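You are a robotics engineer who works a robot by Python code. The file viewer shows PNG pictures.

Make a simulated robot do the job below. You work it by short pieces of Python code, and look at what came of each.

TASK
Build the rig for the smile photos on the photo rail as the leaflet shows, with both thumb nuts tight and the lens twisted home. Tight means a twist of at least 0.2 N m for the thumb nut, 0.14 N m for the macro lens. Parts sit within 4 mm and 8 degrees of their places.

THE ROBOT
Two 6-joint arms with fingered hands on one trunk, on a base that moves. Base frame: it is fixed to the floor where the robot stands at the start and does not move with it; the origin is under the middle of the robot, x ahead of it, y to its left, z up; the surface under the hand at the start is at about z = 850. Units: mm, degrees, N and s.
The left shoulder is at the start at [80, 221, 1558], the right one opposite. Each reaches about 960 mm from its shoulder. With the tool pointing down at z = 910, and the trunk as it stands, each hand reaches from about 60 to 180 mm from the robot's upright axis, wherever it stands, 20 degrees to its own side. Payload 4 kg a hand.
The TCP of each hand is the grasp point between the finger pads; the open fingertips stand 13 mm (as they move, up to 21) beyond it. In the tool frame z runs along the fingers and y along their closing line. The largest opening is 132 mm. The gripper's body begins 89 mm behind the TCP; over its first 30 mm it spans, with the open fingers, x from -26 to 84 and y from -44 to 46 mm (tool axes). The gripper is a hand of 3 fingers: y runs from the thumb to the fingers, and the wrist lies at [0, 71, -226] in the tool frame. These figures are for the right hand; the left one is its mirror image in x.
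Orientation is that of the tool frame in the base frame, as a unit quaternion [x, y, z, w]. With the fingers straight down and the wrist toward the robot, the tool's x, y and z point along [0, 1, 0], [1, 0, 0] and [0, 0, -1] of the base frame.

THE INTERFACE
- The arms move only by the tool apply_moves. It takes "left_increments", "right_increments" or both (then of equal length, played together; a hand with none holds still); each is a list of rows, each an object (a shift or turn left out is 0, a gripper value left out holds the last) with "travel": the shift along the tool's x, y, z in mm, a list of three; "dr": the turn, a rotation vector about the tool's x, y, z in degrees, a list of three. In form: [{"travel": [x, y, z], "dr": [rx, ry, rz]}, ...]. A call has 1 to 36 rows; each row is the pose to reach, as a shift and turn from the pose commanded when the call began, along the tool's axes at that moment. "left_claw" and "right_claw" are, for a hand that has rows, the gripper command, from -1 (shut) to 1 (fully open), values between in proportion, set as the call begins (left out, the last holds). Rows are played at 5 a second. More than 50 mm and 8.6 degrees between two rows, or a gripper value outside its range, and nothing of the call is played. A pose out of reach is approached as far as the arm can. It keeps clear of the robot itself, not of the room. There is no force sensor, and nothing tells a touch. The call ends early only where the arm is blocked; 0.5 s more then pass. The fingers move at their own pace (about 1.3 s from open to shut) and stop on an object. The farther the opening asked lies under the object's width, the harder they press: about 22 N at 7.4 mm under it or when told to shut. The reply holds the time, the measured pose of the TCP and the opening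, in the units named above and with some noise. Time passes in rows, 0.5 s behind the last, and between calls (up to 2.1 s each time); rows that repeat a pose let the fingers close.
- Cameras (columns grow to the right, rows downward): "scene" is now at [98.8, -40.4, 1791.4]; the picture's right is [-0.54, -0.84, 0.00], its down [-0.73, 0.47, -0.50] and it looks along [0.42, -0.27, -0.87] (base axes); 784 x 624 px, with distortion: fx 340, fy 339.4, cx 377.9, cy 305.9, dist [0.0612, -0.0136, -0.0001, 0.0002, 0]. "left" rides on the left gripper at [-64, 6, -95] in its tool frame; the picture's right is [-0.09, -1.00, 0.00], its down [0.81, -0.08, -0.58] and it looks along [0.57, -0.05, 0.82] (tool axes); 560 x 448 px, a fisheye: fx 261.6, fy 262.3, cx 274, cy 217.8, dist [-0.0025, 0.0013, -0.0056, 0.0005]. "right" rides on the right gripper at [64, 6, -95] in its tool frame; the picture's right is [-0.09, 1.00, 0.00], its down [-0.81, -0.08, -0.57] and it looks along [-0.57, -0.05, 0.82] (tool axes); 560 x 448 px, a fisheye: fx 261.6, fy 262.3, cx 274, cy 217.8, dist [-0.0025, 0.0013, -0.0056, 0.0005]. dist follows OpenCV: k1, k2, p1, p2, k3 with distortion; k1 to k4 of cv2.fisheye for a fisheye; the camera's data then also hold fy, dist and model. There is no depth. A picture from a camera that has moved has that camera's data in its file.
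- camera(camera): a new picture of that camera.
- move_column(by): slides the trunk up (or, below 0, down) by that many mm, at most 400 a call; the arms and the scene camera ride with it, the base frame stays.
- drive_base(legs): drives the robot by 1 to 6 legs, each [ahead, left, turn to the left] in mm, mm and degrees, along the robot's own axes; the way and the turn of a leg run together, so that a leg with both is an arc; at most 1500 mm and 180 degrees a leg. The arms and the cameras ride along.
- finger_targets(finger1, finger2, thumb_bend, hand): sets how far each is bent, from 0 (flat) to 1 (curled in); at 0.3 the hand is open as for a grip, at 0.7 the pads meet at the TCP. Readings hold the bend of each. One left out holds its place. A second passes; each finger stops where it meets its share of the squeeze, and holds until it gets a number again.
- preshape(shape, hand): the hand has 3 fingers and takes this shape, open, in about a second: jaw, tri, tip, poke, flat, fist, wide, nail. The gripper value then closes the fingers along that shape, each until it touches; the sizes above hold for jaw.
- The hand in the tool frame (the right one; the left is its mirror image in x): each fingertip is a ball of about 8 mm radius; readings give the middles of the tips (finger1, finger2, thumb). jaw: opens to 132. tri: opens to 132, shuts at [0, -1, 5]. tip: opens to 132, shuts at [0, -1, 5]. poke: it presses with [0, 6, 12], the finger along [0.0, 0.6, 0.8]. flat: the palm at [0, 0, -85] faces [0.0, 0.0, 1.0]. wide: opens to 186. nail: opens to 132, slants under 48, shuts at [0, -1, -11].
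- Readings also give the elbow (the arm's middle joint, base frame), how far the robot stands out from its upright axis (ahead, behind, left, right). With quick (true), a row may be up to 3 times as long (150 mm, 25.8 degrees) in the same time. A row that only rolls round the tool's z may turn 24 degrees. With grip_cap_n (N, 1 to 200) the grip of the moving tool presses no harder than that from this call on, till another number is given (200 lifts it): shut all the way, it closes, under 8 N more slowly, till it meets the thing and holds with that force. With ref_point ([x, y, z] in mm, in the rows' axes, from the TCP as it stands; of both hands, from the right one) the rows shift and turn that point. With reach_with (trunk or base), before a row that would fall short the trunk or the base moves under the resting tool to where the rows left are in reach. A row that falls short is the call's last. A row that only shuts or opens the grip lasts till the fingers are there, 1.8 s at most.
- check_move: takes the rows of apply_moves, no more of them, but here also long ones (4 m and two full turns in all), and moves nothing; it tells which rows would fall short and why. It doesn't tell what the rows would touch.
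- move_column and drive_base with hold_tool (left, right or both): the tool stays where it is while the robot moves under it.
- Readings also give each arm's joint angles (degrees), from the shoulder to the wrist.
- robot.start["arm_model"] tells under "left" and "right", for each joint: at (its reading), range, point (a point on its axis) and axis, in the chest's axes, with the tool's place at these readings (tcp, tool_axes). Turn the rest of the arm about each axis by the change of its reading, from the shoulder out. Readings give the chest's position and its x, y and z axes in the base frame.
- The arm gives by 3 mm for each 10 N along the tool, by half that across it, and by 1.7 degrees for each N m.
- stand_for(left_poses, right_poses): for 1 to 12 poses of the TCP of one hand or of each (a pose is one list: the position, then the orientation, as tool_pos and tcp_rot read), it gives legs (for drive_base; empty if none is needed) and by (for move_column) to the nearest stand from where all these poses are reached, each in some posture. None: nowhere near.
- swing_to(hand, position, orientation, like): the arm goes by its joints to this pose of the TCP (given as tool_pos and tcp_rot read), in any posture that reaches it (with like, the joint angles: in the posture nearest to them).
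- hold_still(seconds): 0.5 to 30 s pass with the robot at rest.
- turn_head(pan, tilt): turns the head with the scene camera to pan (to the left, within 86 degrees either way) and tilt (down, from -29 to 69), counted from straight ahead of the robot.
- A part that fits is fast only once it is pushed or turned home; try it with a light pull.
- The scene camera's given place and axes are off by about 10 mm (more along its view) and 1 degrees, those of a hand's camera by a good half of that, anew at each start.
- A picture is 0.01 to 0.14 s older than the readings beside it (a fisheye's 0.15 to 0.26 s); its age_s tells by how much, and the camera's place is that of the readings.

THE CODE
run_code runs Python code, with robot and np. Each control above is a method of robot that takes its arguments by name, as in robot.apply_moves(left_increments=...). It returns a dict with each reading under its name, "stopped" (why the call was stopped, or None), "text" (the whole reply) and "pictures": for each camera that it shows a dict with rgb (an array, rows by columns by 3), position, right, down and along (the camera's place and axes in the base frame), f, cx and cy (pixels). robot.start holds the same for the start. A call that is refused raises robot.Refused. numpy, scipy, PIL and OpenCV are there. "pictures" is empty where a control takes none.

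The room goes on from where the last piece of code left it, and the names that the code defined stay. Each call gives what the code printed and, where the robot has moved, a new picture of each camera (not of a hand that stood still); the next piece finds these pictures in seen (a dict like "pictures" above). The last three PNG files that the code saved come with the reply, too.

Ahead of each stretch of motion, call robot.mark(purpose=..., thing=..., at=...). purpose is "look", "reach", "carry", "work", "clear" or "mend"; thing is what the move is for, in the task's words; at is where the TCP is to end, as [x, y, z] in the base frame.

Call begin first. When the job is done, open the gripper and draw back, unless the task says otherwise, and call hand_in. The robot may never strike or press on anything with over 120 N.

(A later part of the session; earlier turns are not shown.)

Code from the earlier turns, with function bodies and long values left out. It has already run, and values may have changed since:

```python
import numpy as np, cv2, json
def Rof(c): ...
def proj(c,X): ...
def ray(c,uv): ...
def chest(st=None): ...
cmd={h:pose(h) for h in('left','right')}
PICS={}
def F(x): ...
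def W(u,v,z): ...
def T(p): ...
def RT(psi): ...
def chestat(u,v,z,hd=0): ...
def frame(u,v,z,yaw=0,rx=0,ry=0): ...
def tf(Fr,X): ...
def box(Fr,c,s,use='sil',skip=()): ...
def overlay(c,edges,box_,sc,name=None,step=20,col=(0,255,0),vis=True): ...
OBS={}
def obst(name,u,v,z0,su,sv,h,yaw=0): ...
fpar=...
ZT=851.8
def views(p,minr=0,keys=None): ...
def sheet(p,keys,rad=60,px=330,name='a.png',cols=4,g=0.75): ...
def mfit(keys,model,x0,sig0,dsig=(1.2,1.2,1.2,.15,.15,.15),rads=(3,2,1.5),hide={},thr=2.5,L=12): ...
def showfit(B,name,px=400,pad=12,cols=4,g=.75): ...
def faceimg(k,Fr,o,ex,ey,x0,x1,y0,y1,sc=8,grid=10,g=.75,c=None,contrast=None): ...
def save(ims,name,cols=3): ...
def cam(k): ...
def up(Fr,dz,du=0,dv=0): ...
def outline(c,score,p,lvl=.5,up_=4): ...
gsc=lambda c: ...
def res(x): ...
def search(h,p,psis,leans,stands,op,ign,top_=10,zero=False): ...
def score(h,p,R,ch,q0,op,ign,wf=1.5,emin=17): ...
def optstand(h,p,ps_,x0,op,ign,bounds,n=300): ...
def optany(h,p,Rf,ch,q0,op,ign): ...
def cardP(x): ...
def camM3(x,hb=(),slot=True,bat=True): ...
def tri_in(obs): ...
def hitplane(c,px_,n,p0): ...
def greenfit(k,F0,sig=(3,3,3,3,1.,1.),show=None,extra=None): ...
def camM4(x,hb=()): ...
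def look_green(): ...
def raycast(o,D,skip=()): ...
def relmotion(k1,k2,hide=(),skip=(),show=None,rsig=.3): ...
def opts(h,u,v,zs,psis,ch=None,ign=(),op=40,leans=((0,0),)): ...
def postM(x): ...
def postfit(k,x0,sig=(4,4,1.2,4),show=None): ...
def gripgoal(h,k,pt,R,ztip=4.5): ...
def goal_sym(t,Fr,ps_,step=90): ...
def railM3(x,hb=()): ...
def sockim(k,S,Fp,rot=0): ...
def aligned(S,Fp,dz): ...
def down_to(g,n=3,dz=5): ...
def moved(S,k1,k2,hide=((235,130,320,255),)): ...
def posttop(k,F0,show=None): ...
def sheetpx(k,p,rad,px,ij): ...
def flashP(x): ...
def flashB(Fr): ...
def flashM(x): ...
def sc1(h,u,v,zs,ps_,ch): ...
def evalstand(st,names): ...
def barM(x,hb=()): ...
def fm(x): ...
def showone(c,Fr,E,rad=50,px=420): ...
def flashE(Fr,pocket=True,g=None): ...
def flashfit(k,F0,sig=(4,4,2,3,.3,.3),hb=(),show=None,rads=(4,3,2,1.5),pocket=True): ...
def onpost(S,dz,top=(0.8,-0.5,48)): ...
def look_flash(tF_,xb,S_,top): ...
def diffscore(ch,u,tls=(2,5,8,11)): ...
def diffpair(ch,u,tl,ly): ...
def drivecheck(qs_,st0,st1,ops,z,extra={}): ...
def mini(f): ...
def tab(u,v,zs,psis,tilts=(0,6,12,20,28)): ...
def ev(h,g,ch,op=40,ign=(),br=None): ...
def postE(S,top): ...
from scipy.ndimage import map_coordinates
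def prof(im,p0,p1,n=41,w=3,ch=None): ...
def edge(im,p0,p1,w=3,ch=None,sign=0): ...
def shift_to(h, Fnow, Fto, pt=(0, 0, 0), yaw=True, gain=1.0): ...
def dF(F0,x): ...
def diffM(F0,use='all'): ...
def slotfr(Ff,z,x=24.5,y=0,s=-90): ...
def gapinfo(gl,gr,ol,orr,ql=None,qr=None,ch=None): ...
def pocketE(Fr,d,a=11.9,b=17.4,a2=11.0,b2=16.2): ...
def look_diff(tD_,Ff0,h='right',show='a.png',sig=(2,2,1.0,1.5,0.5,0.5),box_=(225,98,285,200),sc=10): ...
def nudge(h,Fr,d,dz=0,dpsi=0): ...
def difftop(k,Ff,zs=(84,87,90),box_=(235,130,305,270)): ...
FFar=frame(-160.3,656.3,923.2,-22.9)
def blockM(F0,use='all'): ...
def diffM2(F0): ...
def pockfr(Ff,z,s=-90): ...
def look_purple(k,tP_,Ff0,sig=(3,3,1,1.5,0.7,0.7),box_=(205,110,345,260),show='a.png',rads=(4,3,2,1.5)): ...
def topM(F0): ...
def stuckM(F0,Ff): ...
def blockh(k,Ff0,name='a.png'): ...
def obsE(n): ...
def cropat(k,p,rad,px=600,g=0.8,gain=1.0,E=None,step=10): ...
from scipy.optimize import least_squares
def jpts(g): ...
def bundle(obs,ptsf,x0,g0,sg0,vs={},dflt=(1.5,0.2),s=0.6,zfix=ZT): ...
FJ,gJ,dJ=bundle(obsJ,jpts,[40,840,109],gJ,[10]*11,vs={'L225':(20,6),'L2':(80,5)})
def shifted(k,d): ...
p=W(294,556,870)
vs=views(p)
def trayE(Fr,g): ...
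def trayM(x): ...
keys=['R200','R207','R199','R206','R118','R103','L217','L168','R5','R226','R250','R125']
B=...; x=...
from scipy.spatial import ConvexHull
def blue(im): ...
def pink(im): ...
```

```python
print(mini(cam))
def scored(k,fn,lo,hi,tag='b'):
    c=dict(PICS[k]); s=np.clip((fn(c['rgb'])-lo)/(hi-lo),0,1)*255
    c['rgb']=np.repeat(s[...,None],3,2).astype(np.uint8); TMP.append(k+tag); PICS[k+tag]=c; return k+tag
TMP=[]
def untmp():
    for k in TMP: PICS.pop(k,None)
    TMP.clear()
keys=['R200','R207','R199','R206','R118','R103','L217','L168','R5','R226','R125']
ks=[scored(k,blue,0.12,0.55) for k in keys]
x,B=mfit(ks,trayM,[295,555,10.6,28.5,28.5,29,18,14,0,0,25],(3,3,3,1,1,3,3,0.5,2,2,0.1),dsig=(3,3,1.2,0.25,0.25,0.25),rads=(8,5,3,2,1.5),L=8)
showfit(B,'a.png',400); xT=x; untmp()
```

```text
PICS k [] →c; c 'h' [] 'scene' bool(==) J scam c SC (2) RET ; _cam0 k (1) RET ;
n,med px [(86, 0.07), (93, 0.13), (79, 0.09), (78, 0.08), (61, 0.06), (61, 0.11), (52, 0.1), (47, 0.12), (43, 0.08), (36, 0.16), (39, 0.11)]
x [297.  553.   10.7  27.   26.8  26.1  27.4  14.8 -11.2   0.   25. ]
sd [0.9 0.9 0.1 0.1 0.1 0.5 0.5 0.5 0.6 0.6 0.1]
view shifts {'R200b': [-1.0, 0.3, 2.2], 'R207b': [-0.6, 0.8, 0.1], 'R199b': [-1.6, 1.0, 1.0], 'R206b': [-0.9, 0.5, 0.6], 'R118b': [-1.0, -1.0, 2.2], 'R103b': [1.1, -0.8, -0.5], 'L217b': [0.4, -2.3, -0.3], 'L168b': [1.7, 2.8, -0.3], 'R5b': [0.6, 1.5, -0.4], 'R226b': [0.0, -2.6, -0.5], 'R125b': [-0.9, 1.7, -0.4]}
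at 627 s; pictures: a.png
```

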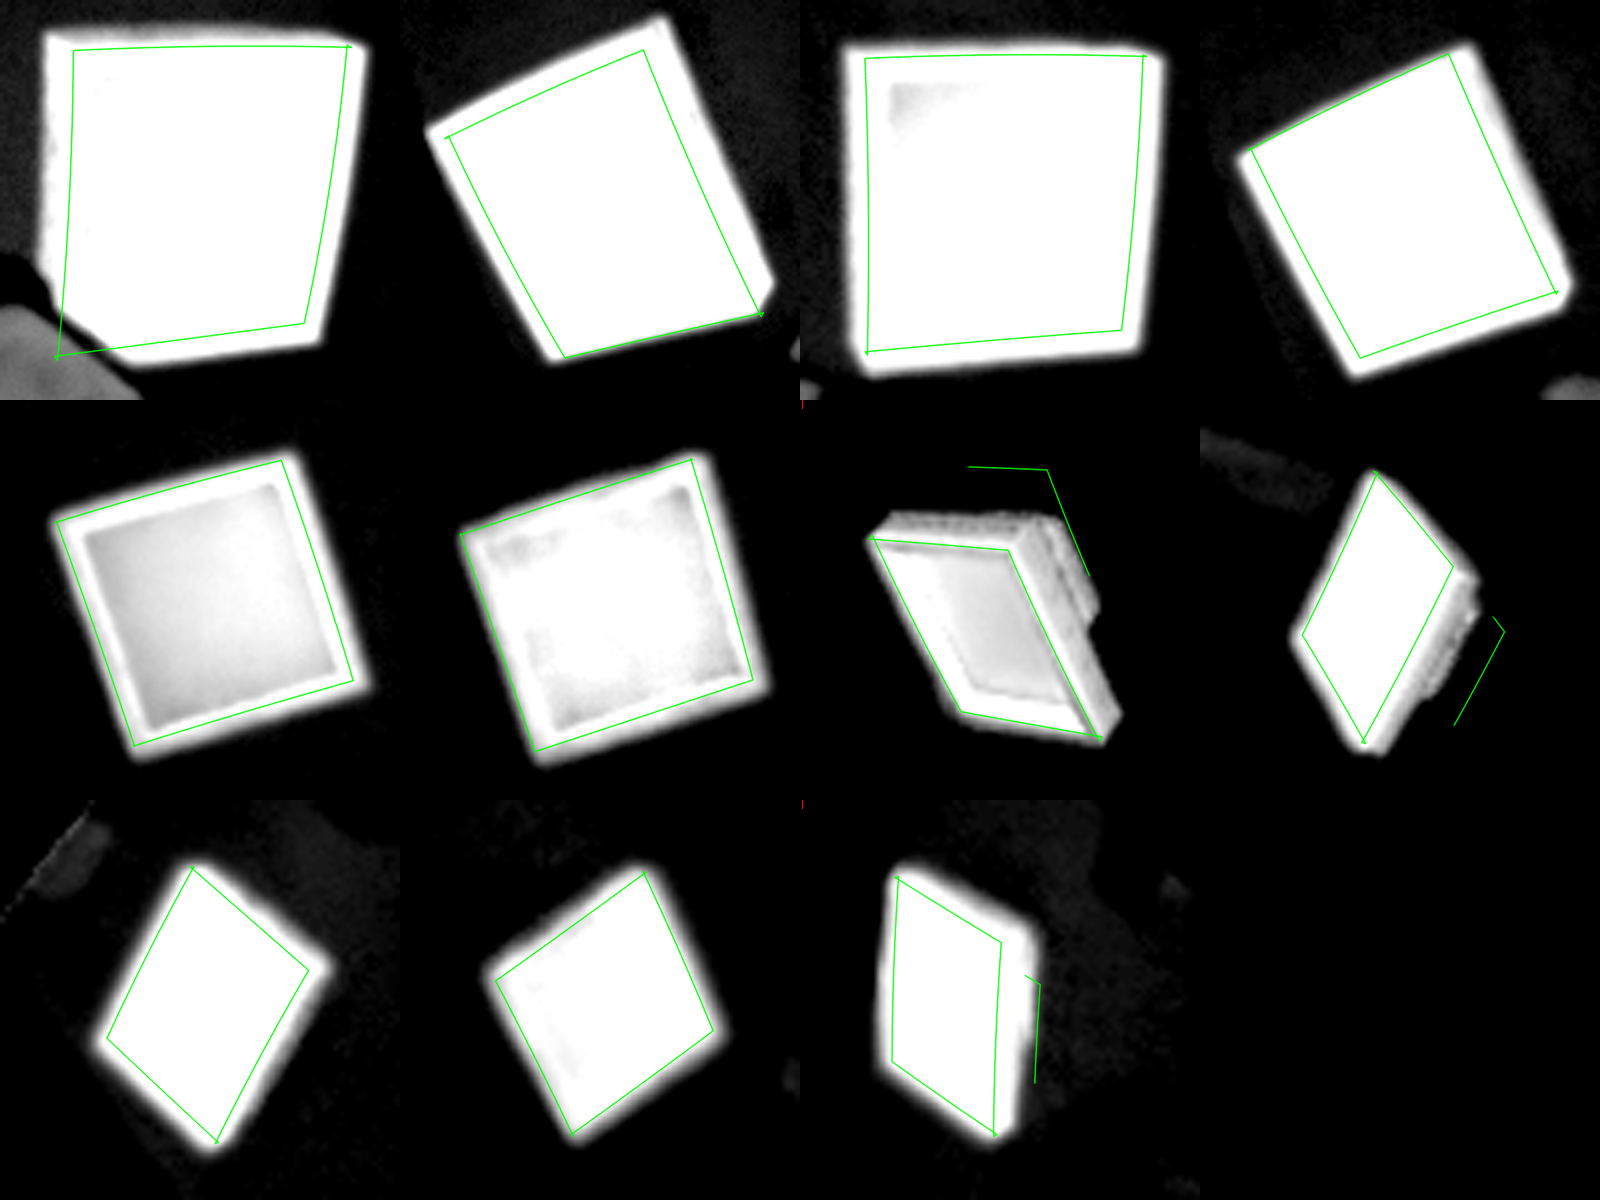

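```python
def rays(c,uv):
    uv=np.asarray(uv,float); x=(uv[:,0]-c['cx'])/c['f']; y=(uv[:,1]-c['cy'])/c['fy']; d=np.array(c['dist'],float)
    if c['model']!='fisheye': return np.array([ray(c,p) for p in uv])
    td=np.hypot(x,y)+1e-12; th=td.copy()
    for _ in range(20): th=td/(1+d[0]*th**2+d[1]*th**4+d[2]*th**6+d[3]*th**8)
    return np.c_[np.sin(th)*x/td,np.sin(th)*y/td,np.cos(th)]@Rof(c)
def contour(c,fn,lin,p,lvl,step=4):
    C=outline(c,fn(c['rgb']),p,lvl)
    from scipy.ndimage import gaussian_filter1d
    Cs=gaussian_filter1d(C,4,axis=0,mode='wrap'); t=np.roll(Cs,-4,0)-np.roll(Cs,4,0); t/=np.linalg.norm(t,axis=1)[:,None]+1e-9
    n=np.c_[t[:,1],-t[:,0]]; Cs=Cs[::step]; n=n[::step]
    g=c['rgb'].astype(float)@np.array(lin,float); s=np.linspace(-3,3,25)
    V=map_coordinates(g,[(Cs[:,1,None]+n[:,1,None]*s),(Cs[:,0,None]+n[:,0,None]*s)],order=1,mode='nearest')
    if (V[:,-1]-V[:,0]).mean()>0: n=-n; V=V[:,::-1]
    lo=V[:,-3:].mean(1); hi=V[:,:3].mean(1); ok_=(hi-lo)>8
    fr=np.clip((V-lo[:,None])/np.maximum(hi-lo,1)[:,None],0,1).mean(1)
    P=Cs+n*((fr-0.5)*6.25)[:,None]
    H,Wd=g.shape; ok_&=(P[:,0]>3)&(P[:,1]>3)&(P[:,0]<Wd-4)&(P[:,1]<H-4)
    m=c.get('mask')
    if m is not None: 
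        me=cv2.erode(m.astype(np.uint8),np.ones((7,7),np.uint8)); Q=np.clip(P.round().astype(int),0,[Wd-1,H-1]); ok_&=me[Q[:,1],Q[:,0]]>0
    return P[ok_]
def hullsd(Q,P):
    hv=P[ConvexHull(P).vertices]; e=np.roll(hv,-1,0)-hv; L=np.linalg.norm(e,axis=1); keep=L>1e-9; e=e[keep]/L[keep,None]; hv=hv[keep]
    return (((Q[:,None]-hv[None])*np.c_[e[:,1],-e[:,0]][None]).sum(2)).max(1)
def boxv(Fr,c,s): return np.array([tf(Fr,np.array(c,float)+np.array([i,j,k])*np.array(s)/2) for i in(-1,1) for j in(-1,1) for k in(-1,1)])
def sfit(data,model,x0,sig,dsig=None,scales=(4,1.5,0.6),quiet=False,s=1.0):
    # data: list of (cam, contour px); model(x)->list of convex point sets (base frame)
    x0=np.array(x0,float); n=len(x0); pre=[]
    ctr=np.vstack(model(x0)).mean(0)
    for c,P in data:
        z=ctr-c['position']; z/=np.linalg.norm(z); a=np.cross(z,[0.3,0.2,0.9]); a/=np.linalg.norm(a); M_=np.array([a,np.cross(z,a),z])
        r=rays(c,P)@M_.T; pre.append((M_,r[:,:2]/r[:,2:]*c['f']))
    nd=3 if dsig is not None else 0
    def parts(X):
        Ms=model(X[:n]); out=[]
        for i,((c,P),(M_,Q)) in enumerate(zip(data,pre)):
            d=X[n+3*i:n+3*i+3] if nd else 0
            sd=[]
            for V in Ms:
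                v=(V+d-c['position'])@M_.T; sd.append(hullsd(Q,v[:,:2]/v[:,2:]*c['f']))
            out.append(np.min(sd,0))
        return out
    X=np.r_[x0,np.zeros(nd*len(data))]; S_=np.r_[sig,np.tile(dsig,len(data)) if nd else []]; X0=X.copy()
    for sc in scales:
        def res(X):
            r=np.concatenate(parts(X)); r=np.sign(r)*sc*np.sqrt(np.log1p((r/sc)**2))
            return np.r_[r/s,(X-X0)/S_]
        o=least_squares(res,X,x_scale=S_,diff_step=None,max_nfev=15); X=o.x
    if not quiet:
        print('n,med',[(len(r),float(np.median(np.abs(r)).round(2))) for r in parts(X)])
        print('x',X[:n].round(2).tolist()); print('sd',np.sqrt(np.diag(np.linalg.inv(o.jac.T@o.jac)))[:n].round(2).tolist())
        if nd: print('shifts',[T(X[n+3*i:n+3*i+3]).round(1).tolist() for i in range(len(data))])
    return X[:n],[X[n+3*i:n+3*i+3] if nd else np.zeros(3) for i in range(len(data))]
def sshow(data,Ms,ds,name,px=420,cols=4,g=0.7,extra=None):
    ims=[]
    for (c,P),d in zip(data,ds):
        E=[]
        ctr=np.vstack(Ms).mean(0); z=ctr-c['position']; z/=np.linalg.norm(z); a=np.cross(z,[0.3,0.2,0.9]); a/=np.linalg.norm(a); M_=np.array([a,np.cross(z,a),z])
        for V in Ms:
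            v=(V+d-c['position'])@M_.T; hv=(V+d)[ConvexHull(v[:,:2]/v[:,2:]).vertices]
            E+=[(hv[i],hv[(i+1)%len(hv)],None,None,'all') for i in range(len(hv))]
        U=proj(c,np.vstack(Ms)+d); x0,y0=np.maximum(np.nanmin(U,0)-8,0).astype(int); x1,y1=np.minimum(np.nanmax(U,0)+8,[c['rgb'].shape[1],c['rgb'].shape[0]]).astype(int)
        cc=dict(c); cc['rgb']=(255*(c['rgb']/255.)**g).astype(np.uint8); sc=px/max(x1-x0,y1-y0)
        im=overlay(cc,E+(extra or []),(int(x0),int(y0),int(x1),int(y1)),sc,step=20,vis=False)
        for p in P[::2]: cv2.circle(im,tuple(int(round(v)) for v in (p-[x0,y0]+0.5)*sc-0.5),1,(255,255,0),-1)
        ims.append(im)
    save(ims,name,cols)
def trayV(Fr,g): 
    a,b,zt,zb,cs,cx,cy=g; return [boxv(Fr,[0,0,(zt+zb)/2],[2*a,2*b,zt-zb]),boxv(Fr,[cx,cy,zb/2],[2*cs,2*cs,zb])]
keys=['R200','R207','R199','R206','R118','R103','L217','L168','R5','R226','R125','R0']
data=[(cam(k),contour(cam(k),blue,(-1,0,1),W(295,555,874),0.3)) for k in keys]
mT=lambda x:trayV(frame(x[0],x[1],ZT,x[2]),x[3:])
xT,ds=sfit(data,mT,[295,555,10.6,28.5,28.5,29,18,14,0,0],(3,3,3,1,1,3,3,0.5,2,2),dsig=(2,2,1.2))
sshow(data,mT(xT),ds,'a.png')
```

```text
n,med [(262, 0.12), (282, 0.14), (261, 0.12), (231, 0.08), (211, 0.27), (203, 0.29), (138, 0.19), (110, 0.22), (116, 0.13), (112, 0.19), (112, 0.21), (48, 0.66)]
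x [298.45, 552.8, 10.61, 27.93, 27.83, 28.73, 17.01, 13.45, 1.84, 0.19]
sd [0.61, 0.59, 0.09, 0.08, 0.09, 0.39, 0.41, 0.35, 0.6, 0.49]
shifts [[-0.2, 0.3, -1.6], [0.1, -0.2, -1.0], [0.4, 0.3, 1.1], [-1.4, -0.5, 0.9], [-0.1, 0.2, 1.9], [-1.2, -0.7, 2.7], [1.3, -1.0, -0.8], [0.8, 0.6, -0.8], [0.9, 1.4, 0.0], [2.2, -0.7, -0.6], [-2.9, 1.4, 0.9], [1.6, -2.2, 1.4]]
at 627 s; pictures: a.png
```

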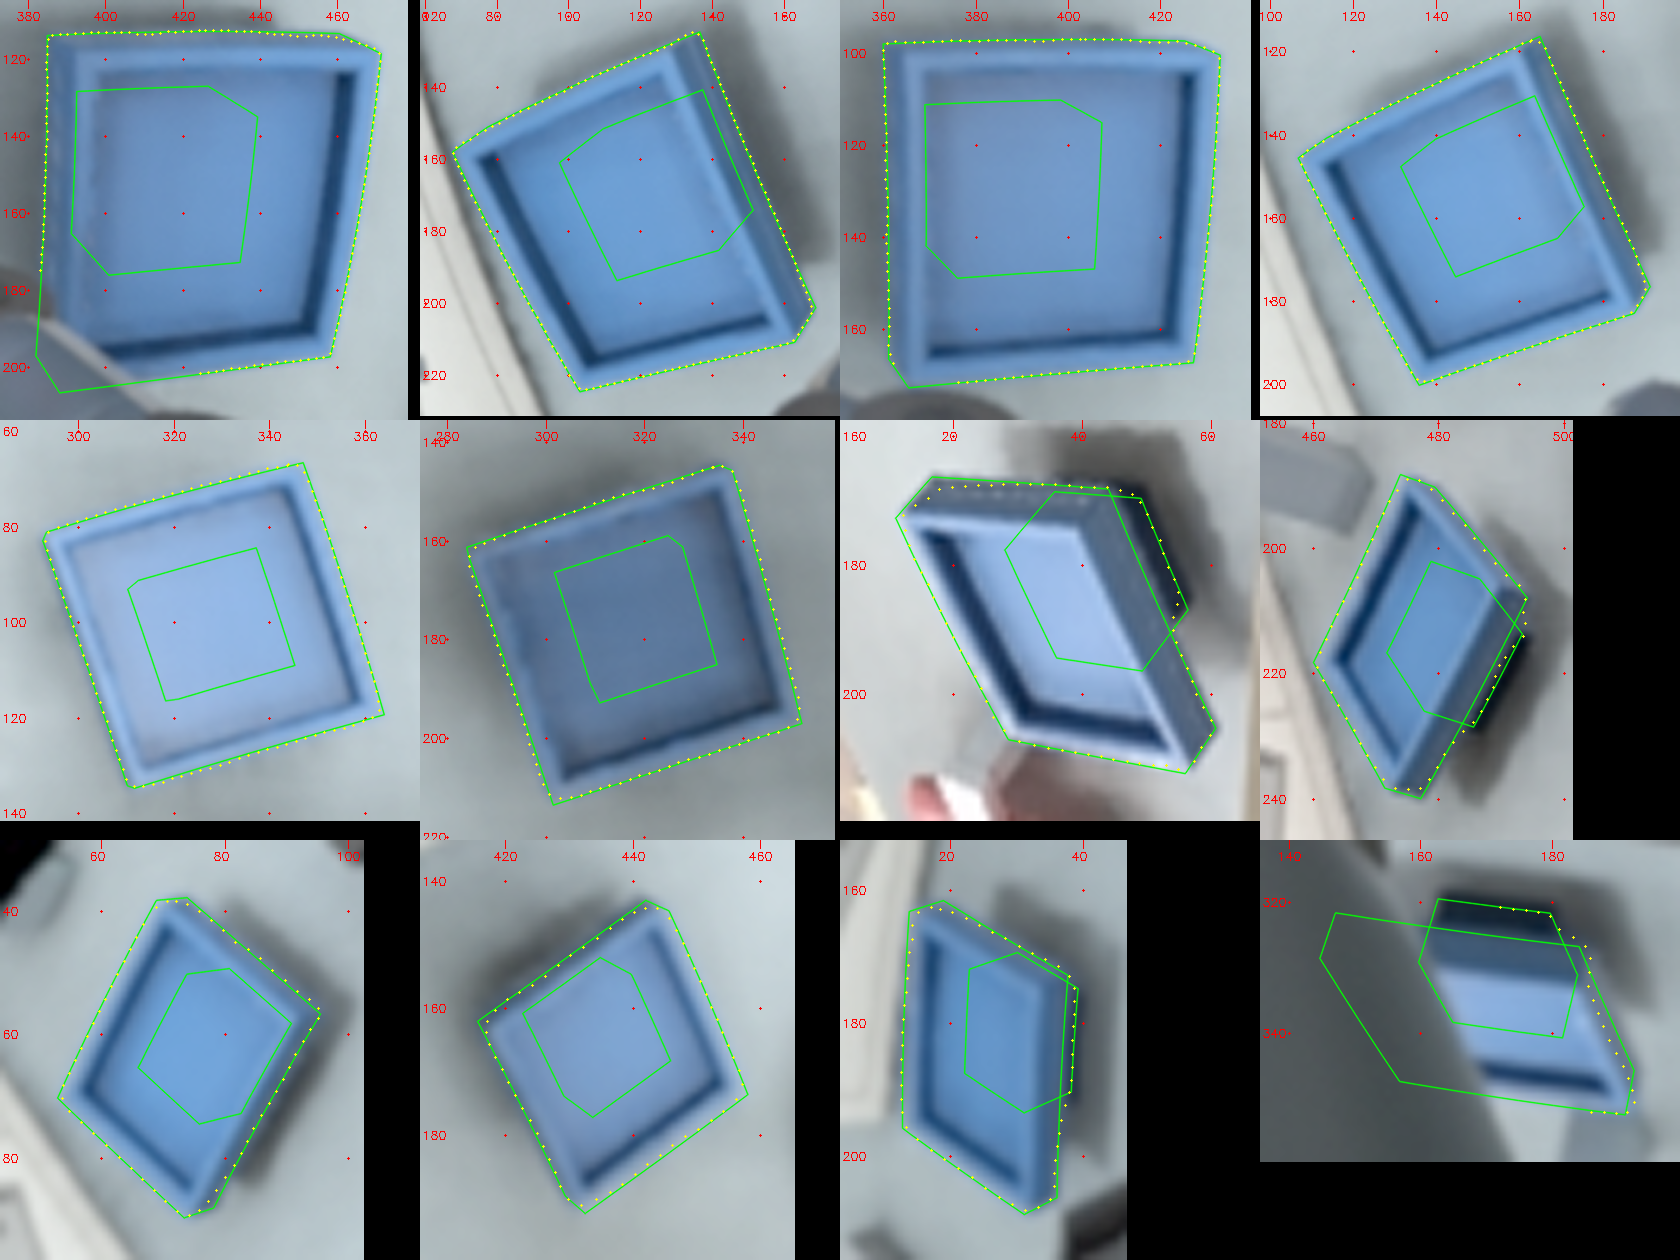

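```python
FTR=frame(298.4,552.8,ZT,10.6); gT=[27.9,27.9,29.0,17.7,14.0,0,0]
p=W(392,493,872)
save([cropat(k,p,52,600,step=10,g=0.9) for k in ('R200','R206','L161','L123','R118','L128','L217','R125','R226')],'a.png',cols=3)
```

```text
at 627 s; pictures: a.png
```

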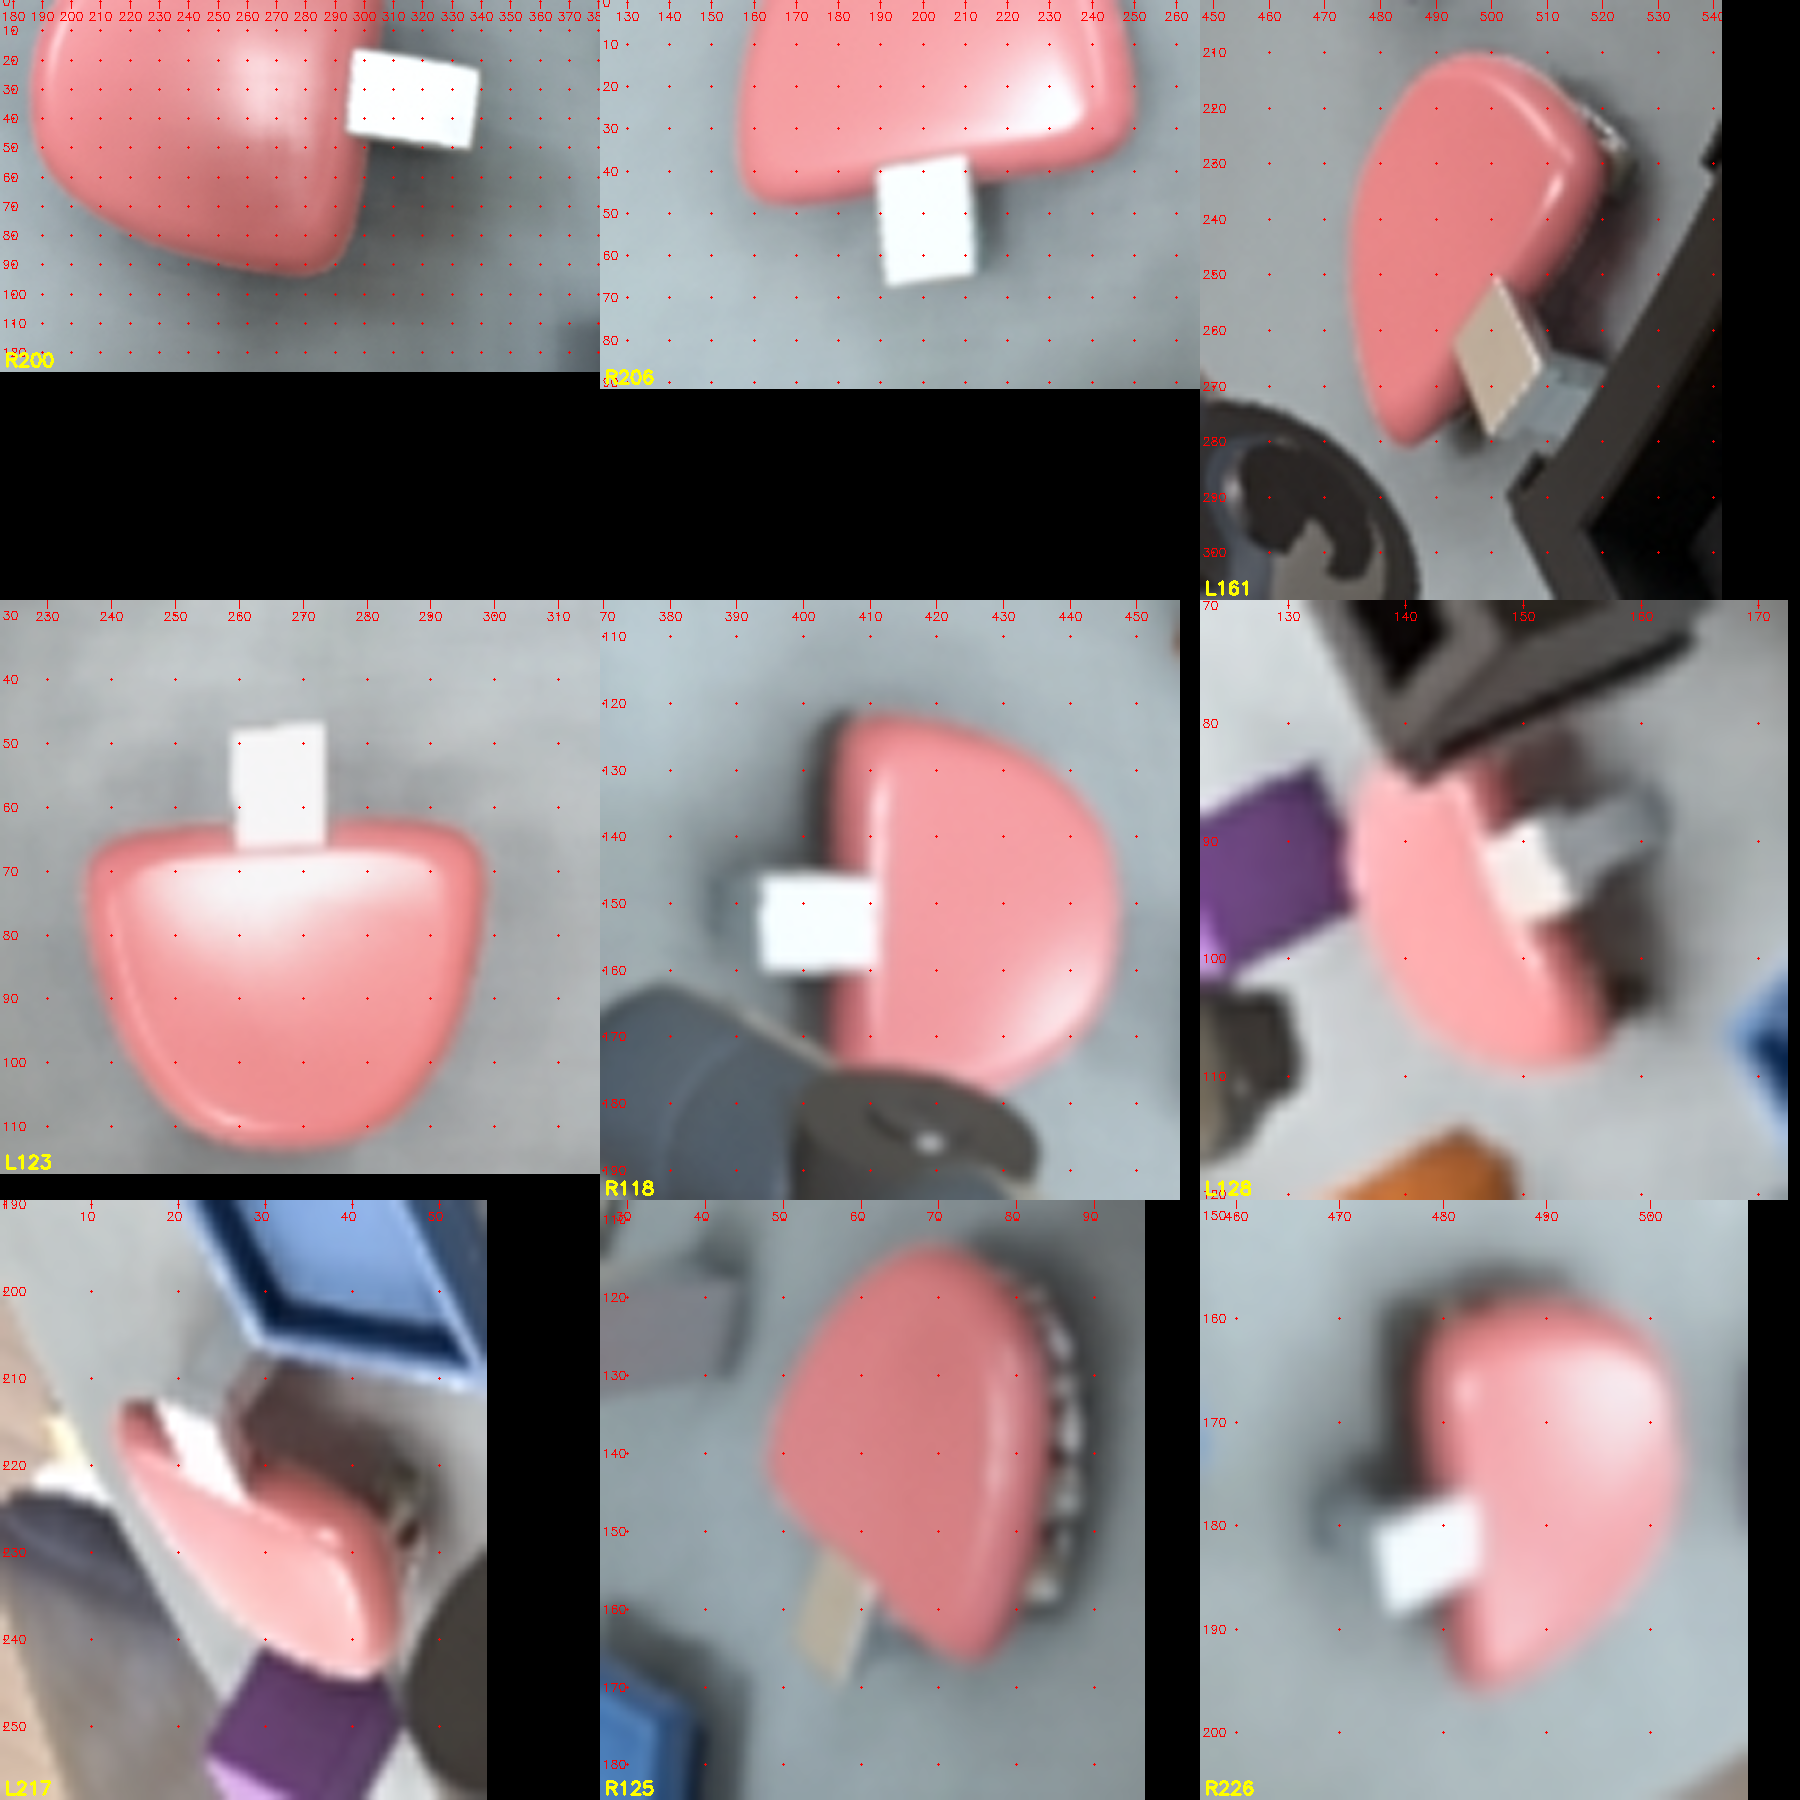

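```python
def upts(g):
    x0,x1,s,z0,z1=g
    return dict(Bfl=(x0,s,z0),Bfr=(x0,-s,z0),Bbl=(x1,s,z1),Bbr=(x1,-s,z1))
obsU={'R200':dict(Bfl=(296.5,16),Bbl=(339.5,23.5),Bbr=(336,51),Bfr=(294,44.5)),
'R206':dict(Bfr=(188.5,39.3),Bfl=(210.3,36),Bbl=(212.5,64.3),Bbr=(191.3,67.3)),
'L161':dict(Bfl=(501.3,250.3),Bbl=(509.3,266.7),Bbr=(500.3,279),Bfr=(493.3,262)),
'L123':dict(Bbl=(258.5,48),Bbr=(273.3,46.5),Bfr=(273.5,66),Bfl=(259.3,66.7)),
'R118':dict(Bbr=(393.2,145.5),Bbl=(393.8,160.3),Bfl=(411.3,159.7),Bfr=(411.3,145.8)),
'R125':dict(Bbl=(57.5,170),Bbr=(51.5,164),Bfl=(62.5,156.5),Bfr=(56,152)),
'R226':dict(Bbr=(473,179.3),Bbl=(474.8,188.7),Bfl=(483.7,185.7),Bfr=(483,177)),
'L128':dict(Bbl=(151.3,88),Bbr=(154.5,95.7))}
FU,gU,dU=bundle(obsU,upts,[410,490,175],[27,48.5,7.7,28,28],[5,0.01,2,10,10],dflt=(2,0.2))
print()
ims=[]
for k in ('L123','R200','R118','L161'):
    ims.append(faceimg(k,FU,[0,0,gU[3]-4],[1,0,0],[0,1,0],-45,60,-45,45,sc=7,grid=10,g=0.9,c=shifted(k,dU[k])))
save(ims,'a.png',cols=2)
ims=[]
for k in ('L128','L161','R118','R226'):
    ims.append(faceimg(k,FU,[45.8,0,0],[0,1,0],[0,0,1],-40,40,-10,45,sc=8,grid=5,g=0.9,c=shifted(k,dU[k])))
save(ims,'b.png',cols=2)
```

```text
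rms 0.51
[411.6 489.4 176.6  27.3  48.5   7.6  24.3  23.6]
[1.  1.  0.5 0.3 0.  0.1 1.6 1.6]
R200 [ 0.4  0.1 -2.6] [-0. -0.  0.]; R206 [-0.6 -0.1 -0.1] [ 0. -0.  0.]; L161 [ 0.8 -0.6 -0. ] [-0.  0. -0.]; L123 [-1.1 -0.5  0.2] [0.1 0.  0. ]; R118 [0.7 0.5 1. ] [-0.1  0.   0. ]; R125 [-0.9 -0.2  0.3] [ 0.1 -0.   0. ]; R226 [0.8 0.6 0.3] [-0.1  0.   0. ]; L128 [-0.2  0.3 -0.3] [ 0. -0.  0.];
at 627 s; pictures: a.png, b.png
```

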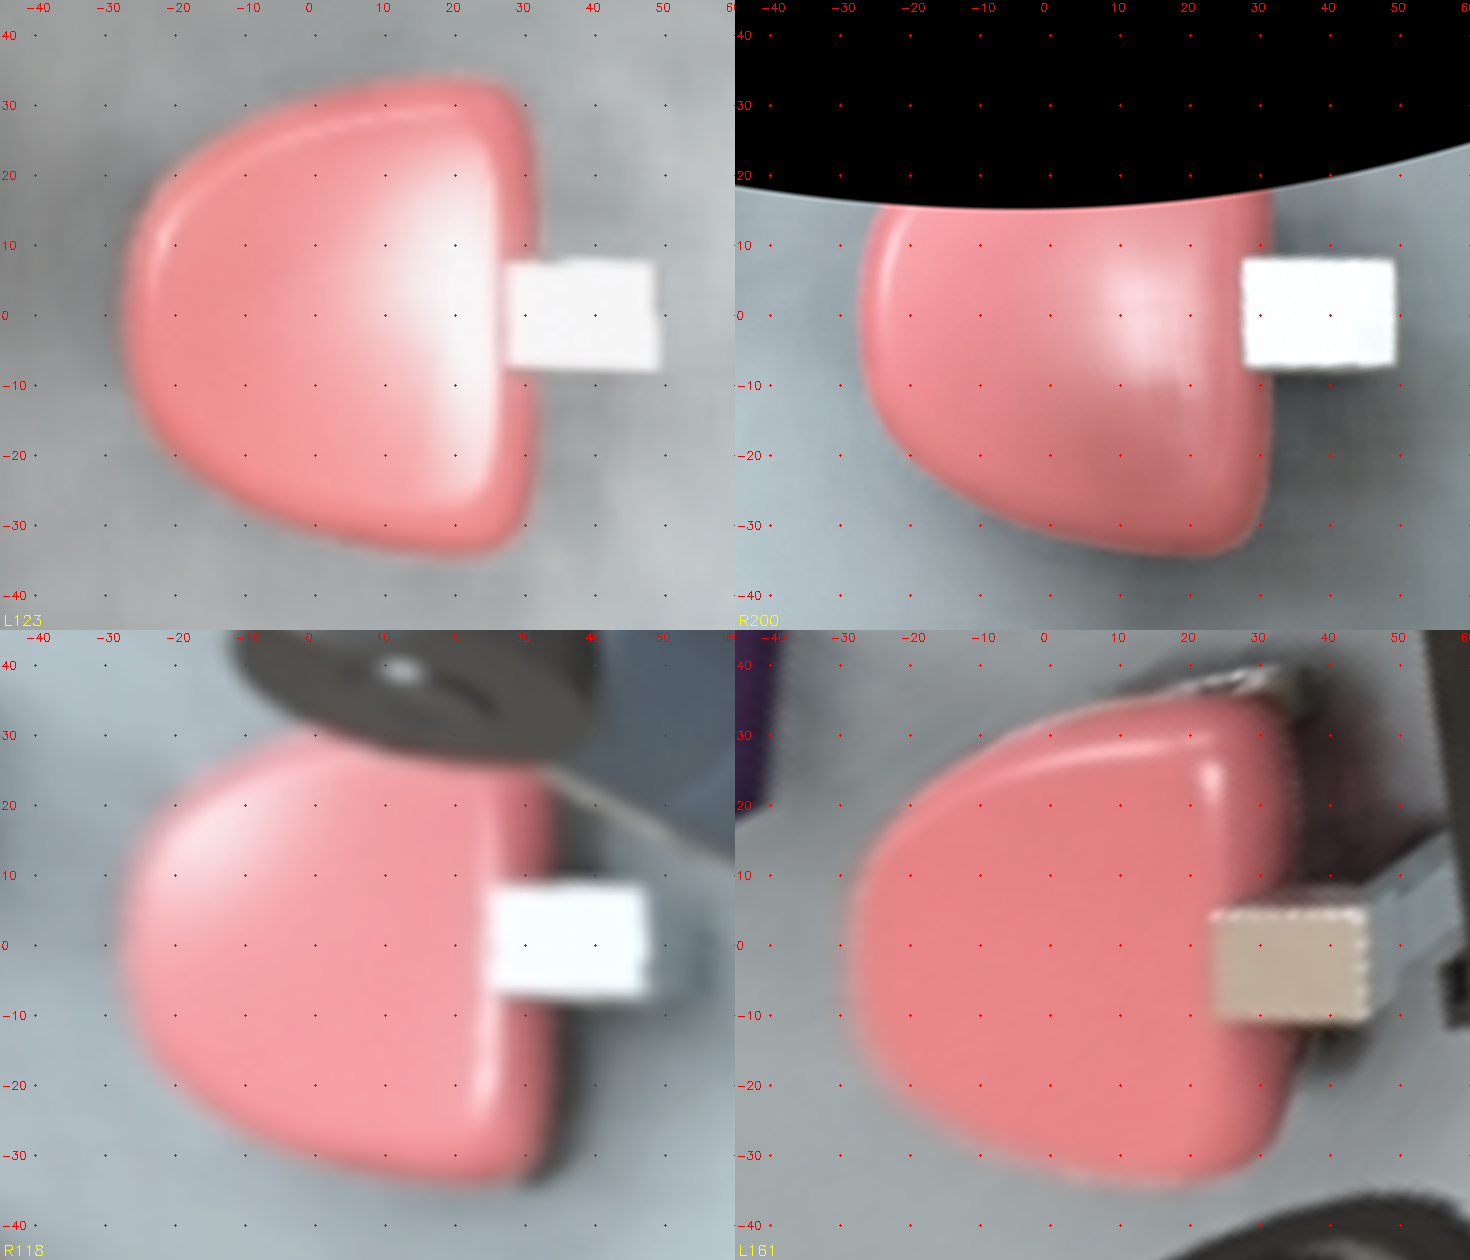

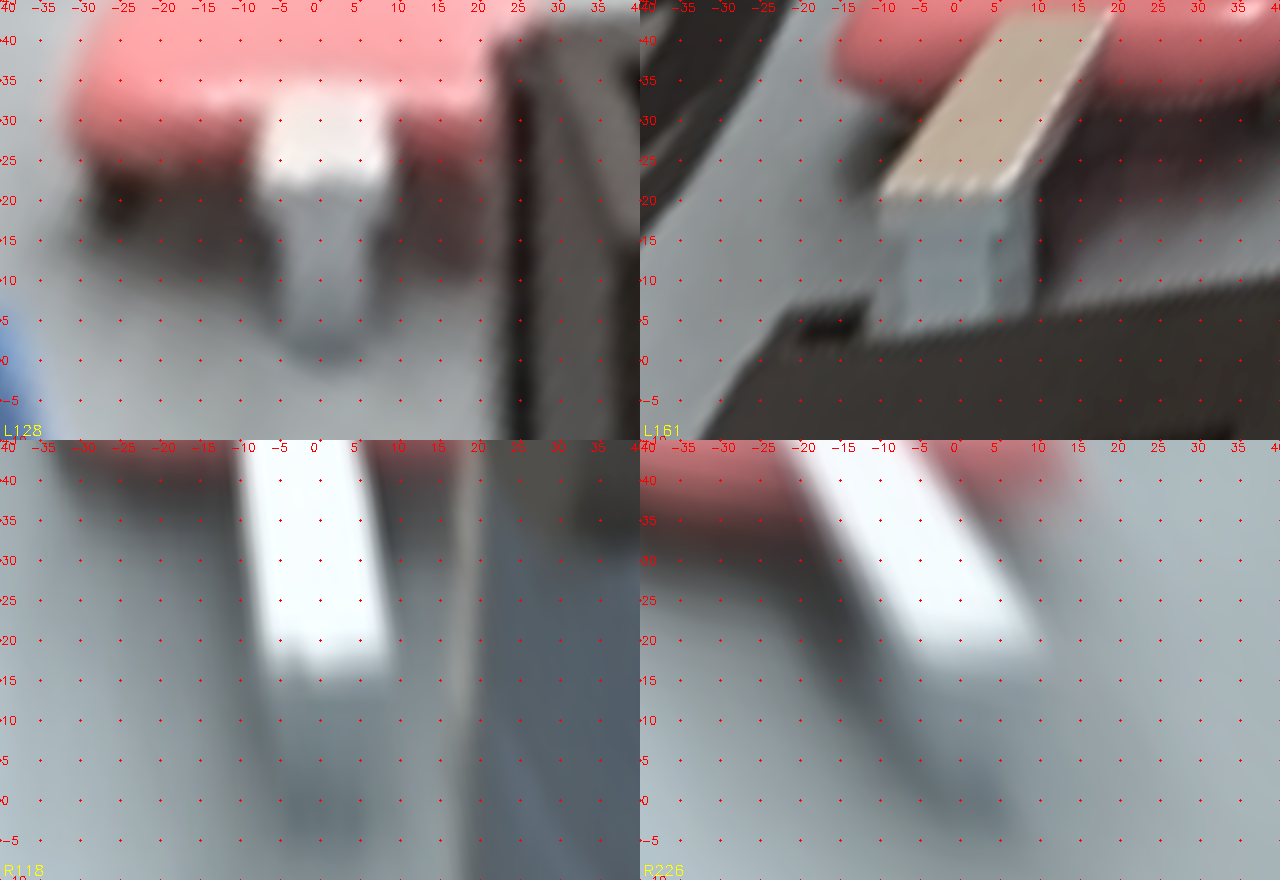

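```python
def setobs(name,Fr,c,s):
    u,v,z=T(tf(Fr,np.array(c,float))); obst(name,u,v,z-s[2]/2,s[0],s[1],s[2],fpar(Fr)[3])
setobs('ljaw',FJ,[0,0,16.5],[61,69,33]); setobs('ljpost',FJ,[40.8,0,23],[15.5,15.5,46])
setobs('ujaw',FU,[10,0,12.5],[77,68,25]); setobs('tray',FTR,[0,0,14.5],[56,56,29])
setobs('purpF',FFar,[0,0,76],[21.5,31.5,13])
print(fpar(OBS['postR'][0]),fpar(OBS['purple2'][0]),fpar(OBS['backdrop'][0]),fpar(OBS['slot'][0]),fpar(OBS['bdholder'][0]))
pj=tf(FJ,np.array([7,0,19.]))
for psi in (109.3,-70.7):
    g=(pj,RT(psi)); e=ev('left',g,chest(),90,('ljaw','ljpost')); print('pick',psi,e,'|',ev('left',up(g,45),chest(),90,('ljaw','ljpost')), gapinfo(g,cmd['right'],90,3)[0] if e!='--' else '')
for st in ((205,-60,1506,15),(205,-60,1580,15),(205,20,1580,10),(170,60,1620,5)):
    ch=chestat(*st); print(st)
    for psi in (1.4,181.4): print('  L lower place',psi,ev('left',(W(113,536.6,955),RT(psi)),ch,70,('postR',)),'|',ev('left',(W(113,536.6,985),RT(psi)),ch,70))
    for psi in (-3.4,-93.4,86.6): print('  R upper pick',psi,ev('right',(tf(FU,np.array([8,0,24.])),RT(psi)),ch,90,('ujaw',)),'|',ev('right',(tf(FU,np.array([8,0,60.])),RT(psi)),ch,90,('ujaw',)))
    for psi in (181.4,91.4,-88.6): print('  R upper place',psi,ev('right',(W(113,536.6,995),RT(psi)),ch,70),'|',ev('right',(W(113,536.6,1025),RT(psi)),ch,70))
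    for psi in (10.6,100.6,190.6,-79.4): print('  R tray pick',psi,ev('right',(W(298,553,880),RT(psi)),ch,76,('tray',)),'| place',ev('right',(W(106,536.5,945),RT(psi-9.2)),ch,70,('postR',)))
```

```text
[106.  536.5 898.7   1.4   0.    0. ] [488.  465.  869.8  -8.    0.    0. ] [302.7 934.  927.8   0.    0.    0. ] [177.2 536.4 877.    1.1   0.    0. ] [303.  934.2 864.3   0.    0.    0. ]
pick 109.3 m40 e92 j4=42 j6=-60 j7=103 {} | m46 e85 j4=55 j6=-68 j7=110 {} (82, 'arm', 'fin', [-11.0, 824.0, 1110.0], 48.0, [80.0, 740.0, 1181.0], 12.0)
pick -70.7 -- | -- 
(205, -60, 1506, 15)
  L lower place 1.4 -- | --
  L lower place 181.4 m12 e48 j4=74 j6=-59 j7=-159 {} | m10 e49 j4=78 j6=-63 j7=-161 {}
  R upper pick -3.4 -- | --
  R upper pick -93.4 m20 e69 j4=84 j6=-94 j7=84 {'purple2/fin': 8} | m15 e68 j4=90 j6=-99 j7=88 {'purple2/fin': 21}
  R upper pick 86.6 m17 e59 j4=83 j6=-97 j7=-80 {'tray/fin': 21, 'purple2/fin': 9} | m12 e59 j4=89 j6=-102 j7=-84 {'purple2/fin': 22}
  R upper place 181.4 m26 e51 j4=90 j6=-73 j7=-145 {} | m24 e53 j4=93 j6=-77 j7=-147 {}
  R upper place 91.4 -- | --
  R upper place -88.6 m28 e75 j4=83 j6=-86 j7=117 {} | m24 e77 j4=87 j6=-90 j7=120 {}
  R tray pick 10.6 -- | place --
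  R tray pick 100.6 m21 e75 j4=68 j6=-93 j7=-80 {} | place m3 e86 j4=53 j6=-111 j7=-58 {}
  R tray pick 190.6 -- | place m30 e50 j4=81 j6=-66 j7=-141 {}
  R tray pick -79.4 m22 e92 j4=68 j6=-92 j7=82 {'ujaw/fin': 21} | place m35 e73 j4=75 j6=-79 j7=113 {}
(205, -60, 1580, 15)
  L lower place 1.4 -- | --
  L lower place 181.4 m16 e51 j4=59 j6=-46 j7=-155 {} | m14 e49 j4=66 j6=-51 j7=-157 {}
  R upper pick -3.4 m3 e99 j4=50 j6=-111 j7=2 {} | --
  R upper pick -93.4 m30 e77 j4=68 j6=-84 j7=76 {'purple2/fin': 8} | m25 e72 j4=76 j6=-89 j7=80 {'purple2/fin': 21}
  R upper pick 86.6 m27 e66 j4=67 j6=-87 j7=-72 {'tray/fin': 21, 'purple2/fin': 9} | m22 e62 j4=75 j6=-92 j7=-76 {'purple2/fin': 22}
  R upper place 181.4 m31 e49 j4=78 j6=-62 j7=-140 {} | m29 e49 j4=83 j6=-66 j7=-142 {}
  R upper place 91.4 m7 e87 j4=49 j6=-107 j7=-57 {} | m2 e84 j4=56 j6=-112 j7=-60 {}
  R upper place -88.6 m37 e73 j4=72 j6=-77 j7=110 {} | m33 e73 j4=77 j6=-81 j7=113 {}
  R tray pick 10.6 -- | place --
  R tray pick 100.6 m33 e86 j4=48 j6=-81 j7=-70 {} | place m19 e99 j4=27 j6=-95 j7=-48 {}
  R tray pick 190.6 -- | place m37 e51 j4=68 j6=-54 j7=-134 {}
  R tray pick -79.4 m34 e99 j4=49 j6=-80 j7=72 {'ujaw/fin': 21} | place m45 e77 j4=60 j6=-69 j7=104 {}
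(205, 20, 1580, 10)
  L lower place 1.4 -- | --
  L lower place 181.4 m17 e32 j4=83 j6=-53 j7=-154 {} | m16 e32 j4=88 j6=-58 j7=-155 {}
  R upper pick -3.4 -- | --
  R upper pick -93.4 m28 e49 j4=80 j6=-86 j7=77 {'purple2/fin': 8} | m24 e46 j4=88 j6=-90 j7=81 {'purple2/fin': 21}
  R upper pick 86.6 m23 e44 j4=79 j6=-91 j7=-70 {'tray/fin': 21, 'purple2/fin': 9} | m18 e43 j4=86 j6=-96 j7=-74 {'purple2/fin': 22}
  R upper place 181.4 m36 e29 j4=87 j6=-67 j7=-135 {} | m34 e29 j4=92 j6=-71 j7=-137 {}
  R upper place 91.4 m0 e51 j4=63 j6=-114 j7=-55 {} | --
  R upper place -88.6 m37 e45 j4=84 j6=-77 j7=115 {} | m33 e46 j4=88 j6=-81 j7=118 {}
  R tray pick 10.6 m4 e90 j4=45 j6=-110 j7=3 {'leaflet/fin': 16} | place m4 e82 j4=43 j6=-110 j7=33 {}
  R tray pick 100.6 m26 e51 j4=64 j6=-88 j7=-70 {} | place m8 e57 j4=49 j6=-106 j7=-49 {}
  R tray pick 190.6 m0 e42 j4=80 j6=-39 j7=-171 {'leaflet/fin': 18} | place m41 e29 j4=77 j6=-59 j7=-130 {}
  R tray pick -79.4 m31 e66 j4=66 j6=-83 j7=77 {'ujaw/fin': 21} | place m45 e46 j4=74 j6=-69 j7=111 {}
(170, 60, 1620, 5)
  L lower place 1.4 m0 e62 j4=52 j6=-114 j7=21 {} | --
  L lower place 181.4 m28 e31 j4=83 j6=-51 j7=-143 {} | m26 e31 j4=89 j6=-55 j7=-145 {}
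  R upper pick -3.4 m5 e65 j4=61 j6=-109 j7=0 {} | --
  R upper pick -93.4 m31 e49 j4=73 j6=-83 j7=69 {'purple2/fin': 8} | m26 e44 j4=82 j6=-88 j7=73 {'purple2/fin': 21}
  R upper pick 86.6 m31 e43 j4=73 j6=-83 j7=-69 {'tray/fin': 21, 'purple2/fin': 9} | m26 e42 j4=82 j6=-88 j7=-73 {'purple2/fin': 22}
  R upper place 181.4 m38 e26 j4=87 j6=-61 j7=-133 {} | m36 e26 j4=92 j6=-66 j7=-135 {}
  R upper place 91.4 m3 e34 j4=64 j6=-111 j7=-53 {} | --
  R upper place -88.6 m41 e37 j4=83 j6=-73 j7=111 {} | m36 e37 j4=88 j6=-78 j7=114 {}
  R tray pick 10.6 m11 e84 j4=40 j6=-103 j7=1 {'leaflet/fin': 16} | place m7 e66 j4=43 j6=-107 j7=30 {}
  R tray pick 100.6 m32 e45 j4=60 j6=-82 j7=-68 {} | place m12 e40 j4=50 j6=-102 j7=-47 {}
  R tray pick 190.6 -- | place m44 e25 j4=76 j6=-54 j7=-127 {}
  R tray pick -79.4 m34 e62 j4=61 j6=-80 j7=71 {'ujaw/fin': 21} | place m48 e38 j4=72 j6=-66 j7=106 {}
at 627 s; pictures: none, as the robot has not moved
```

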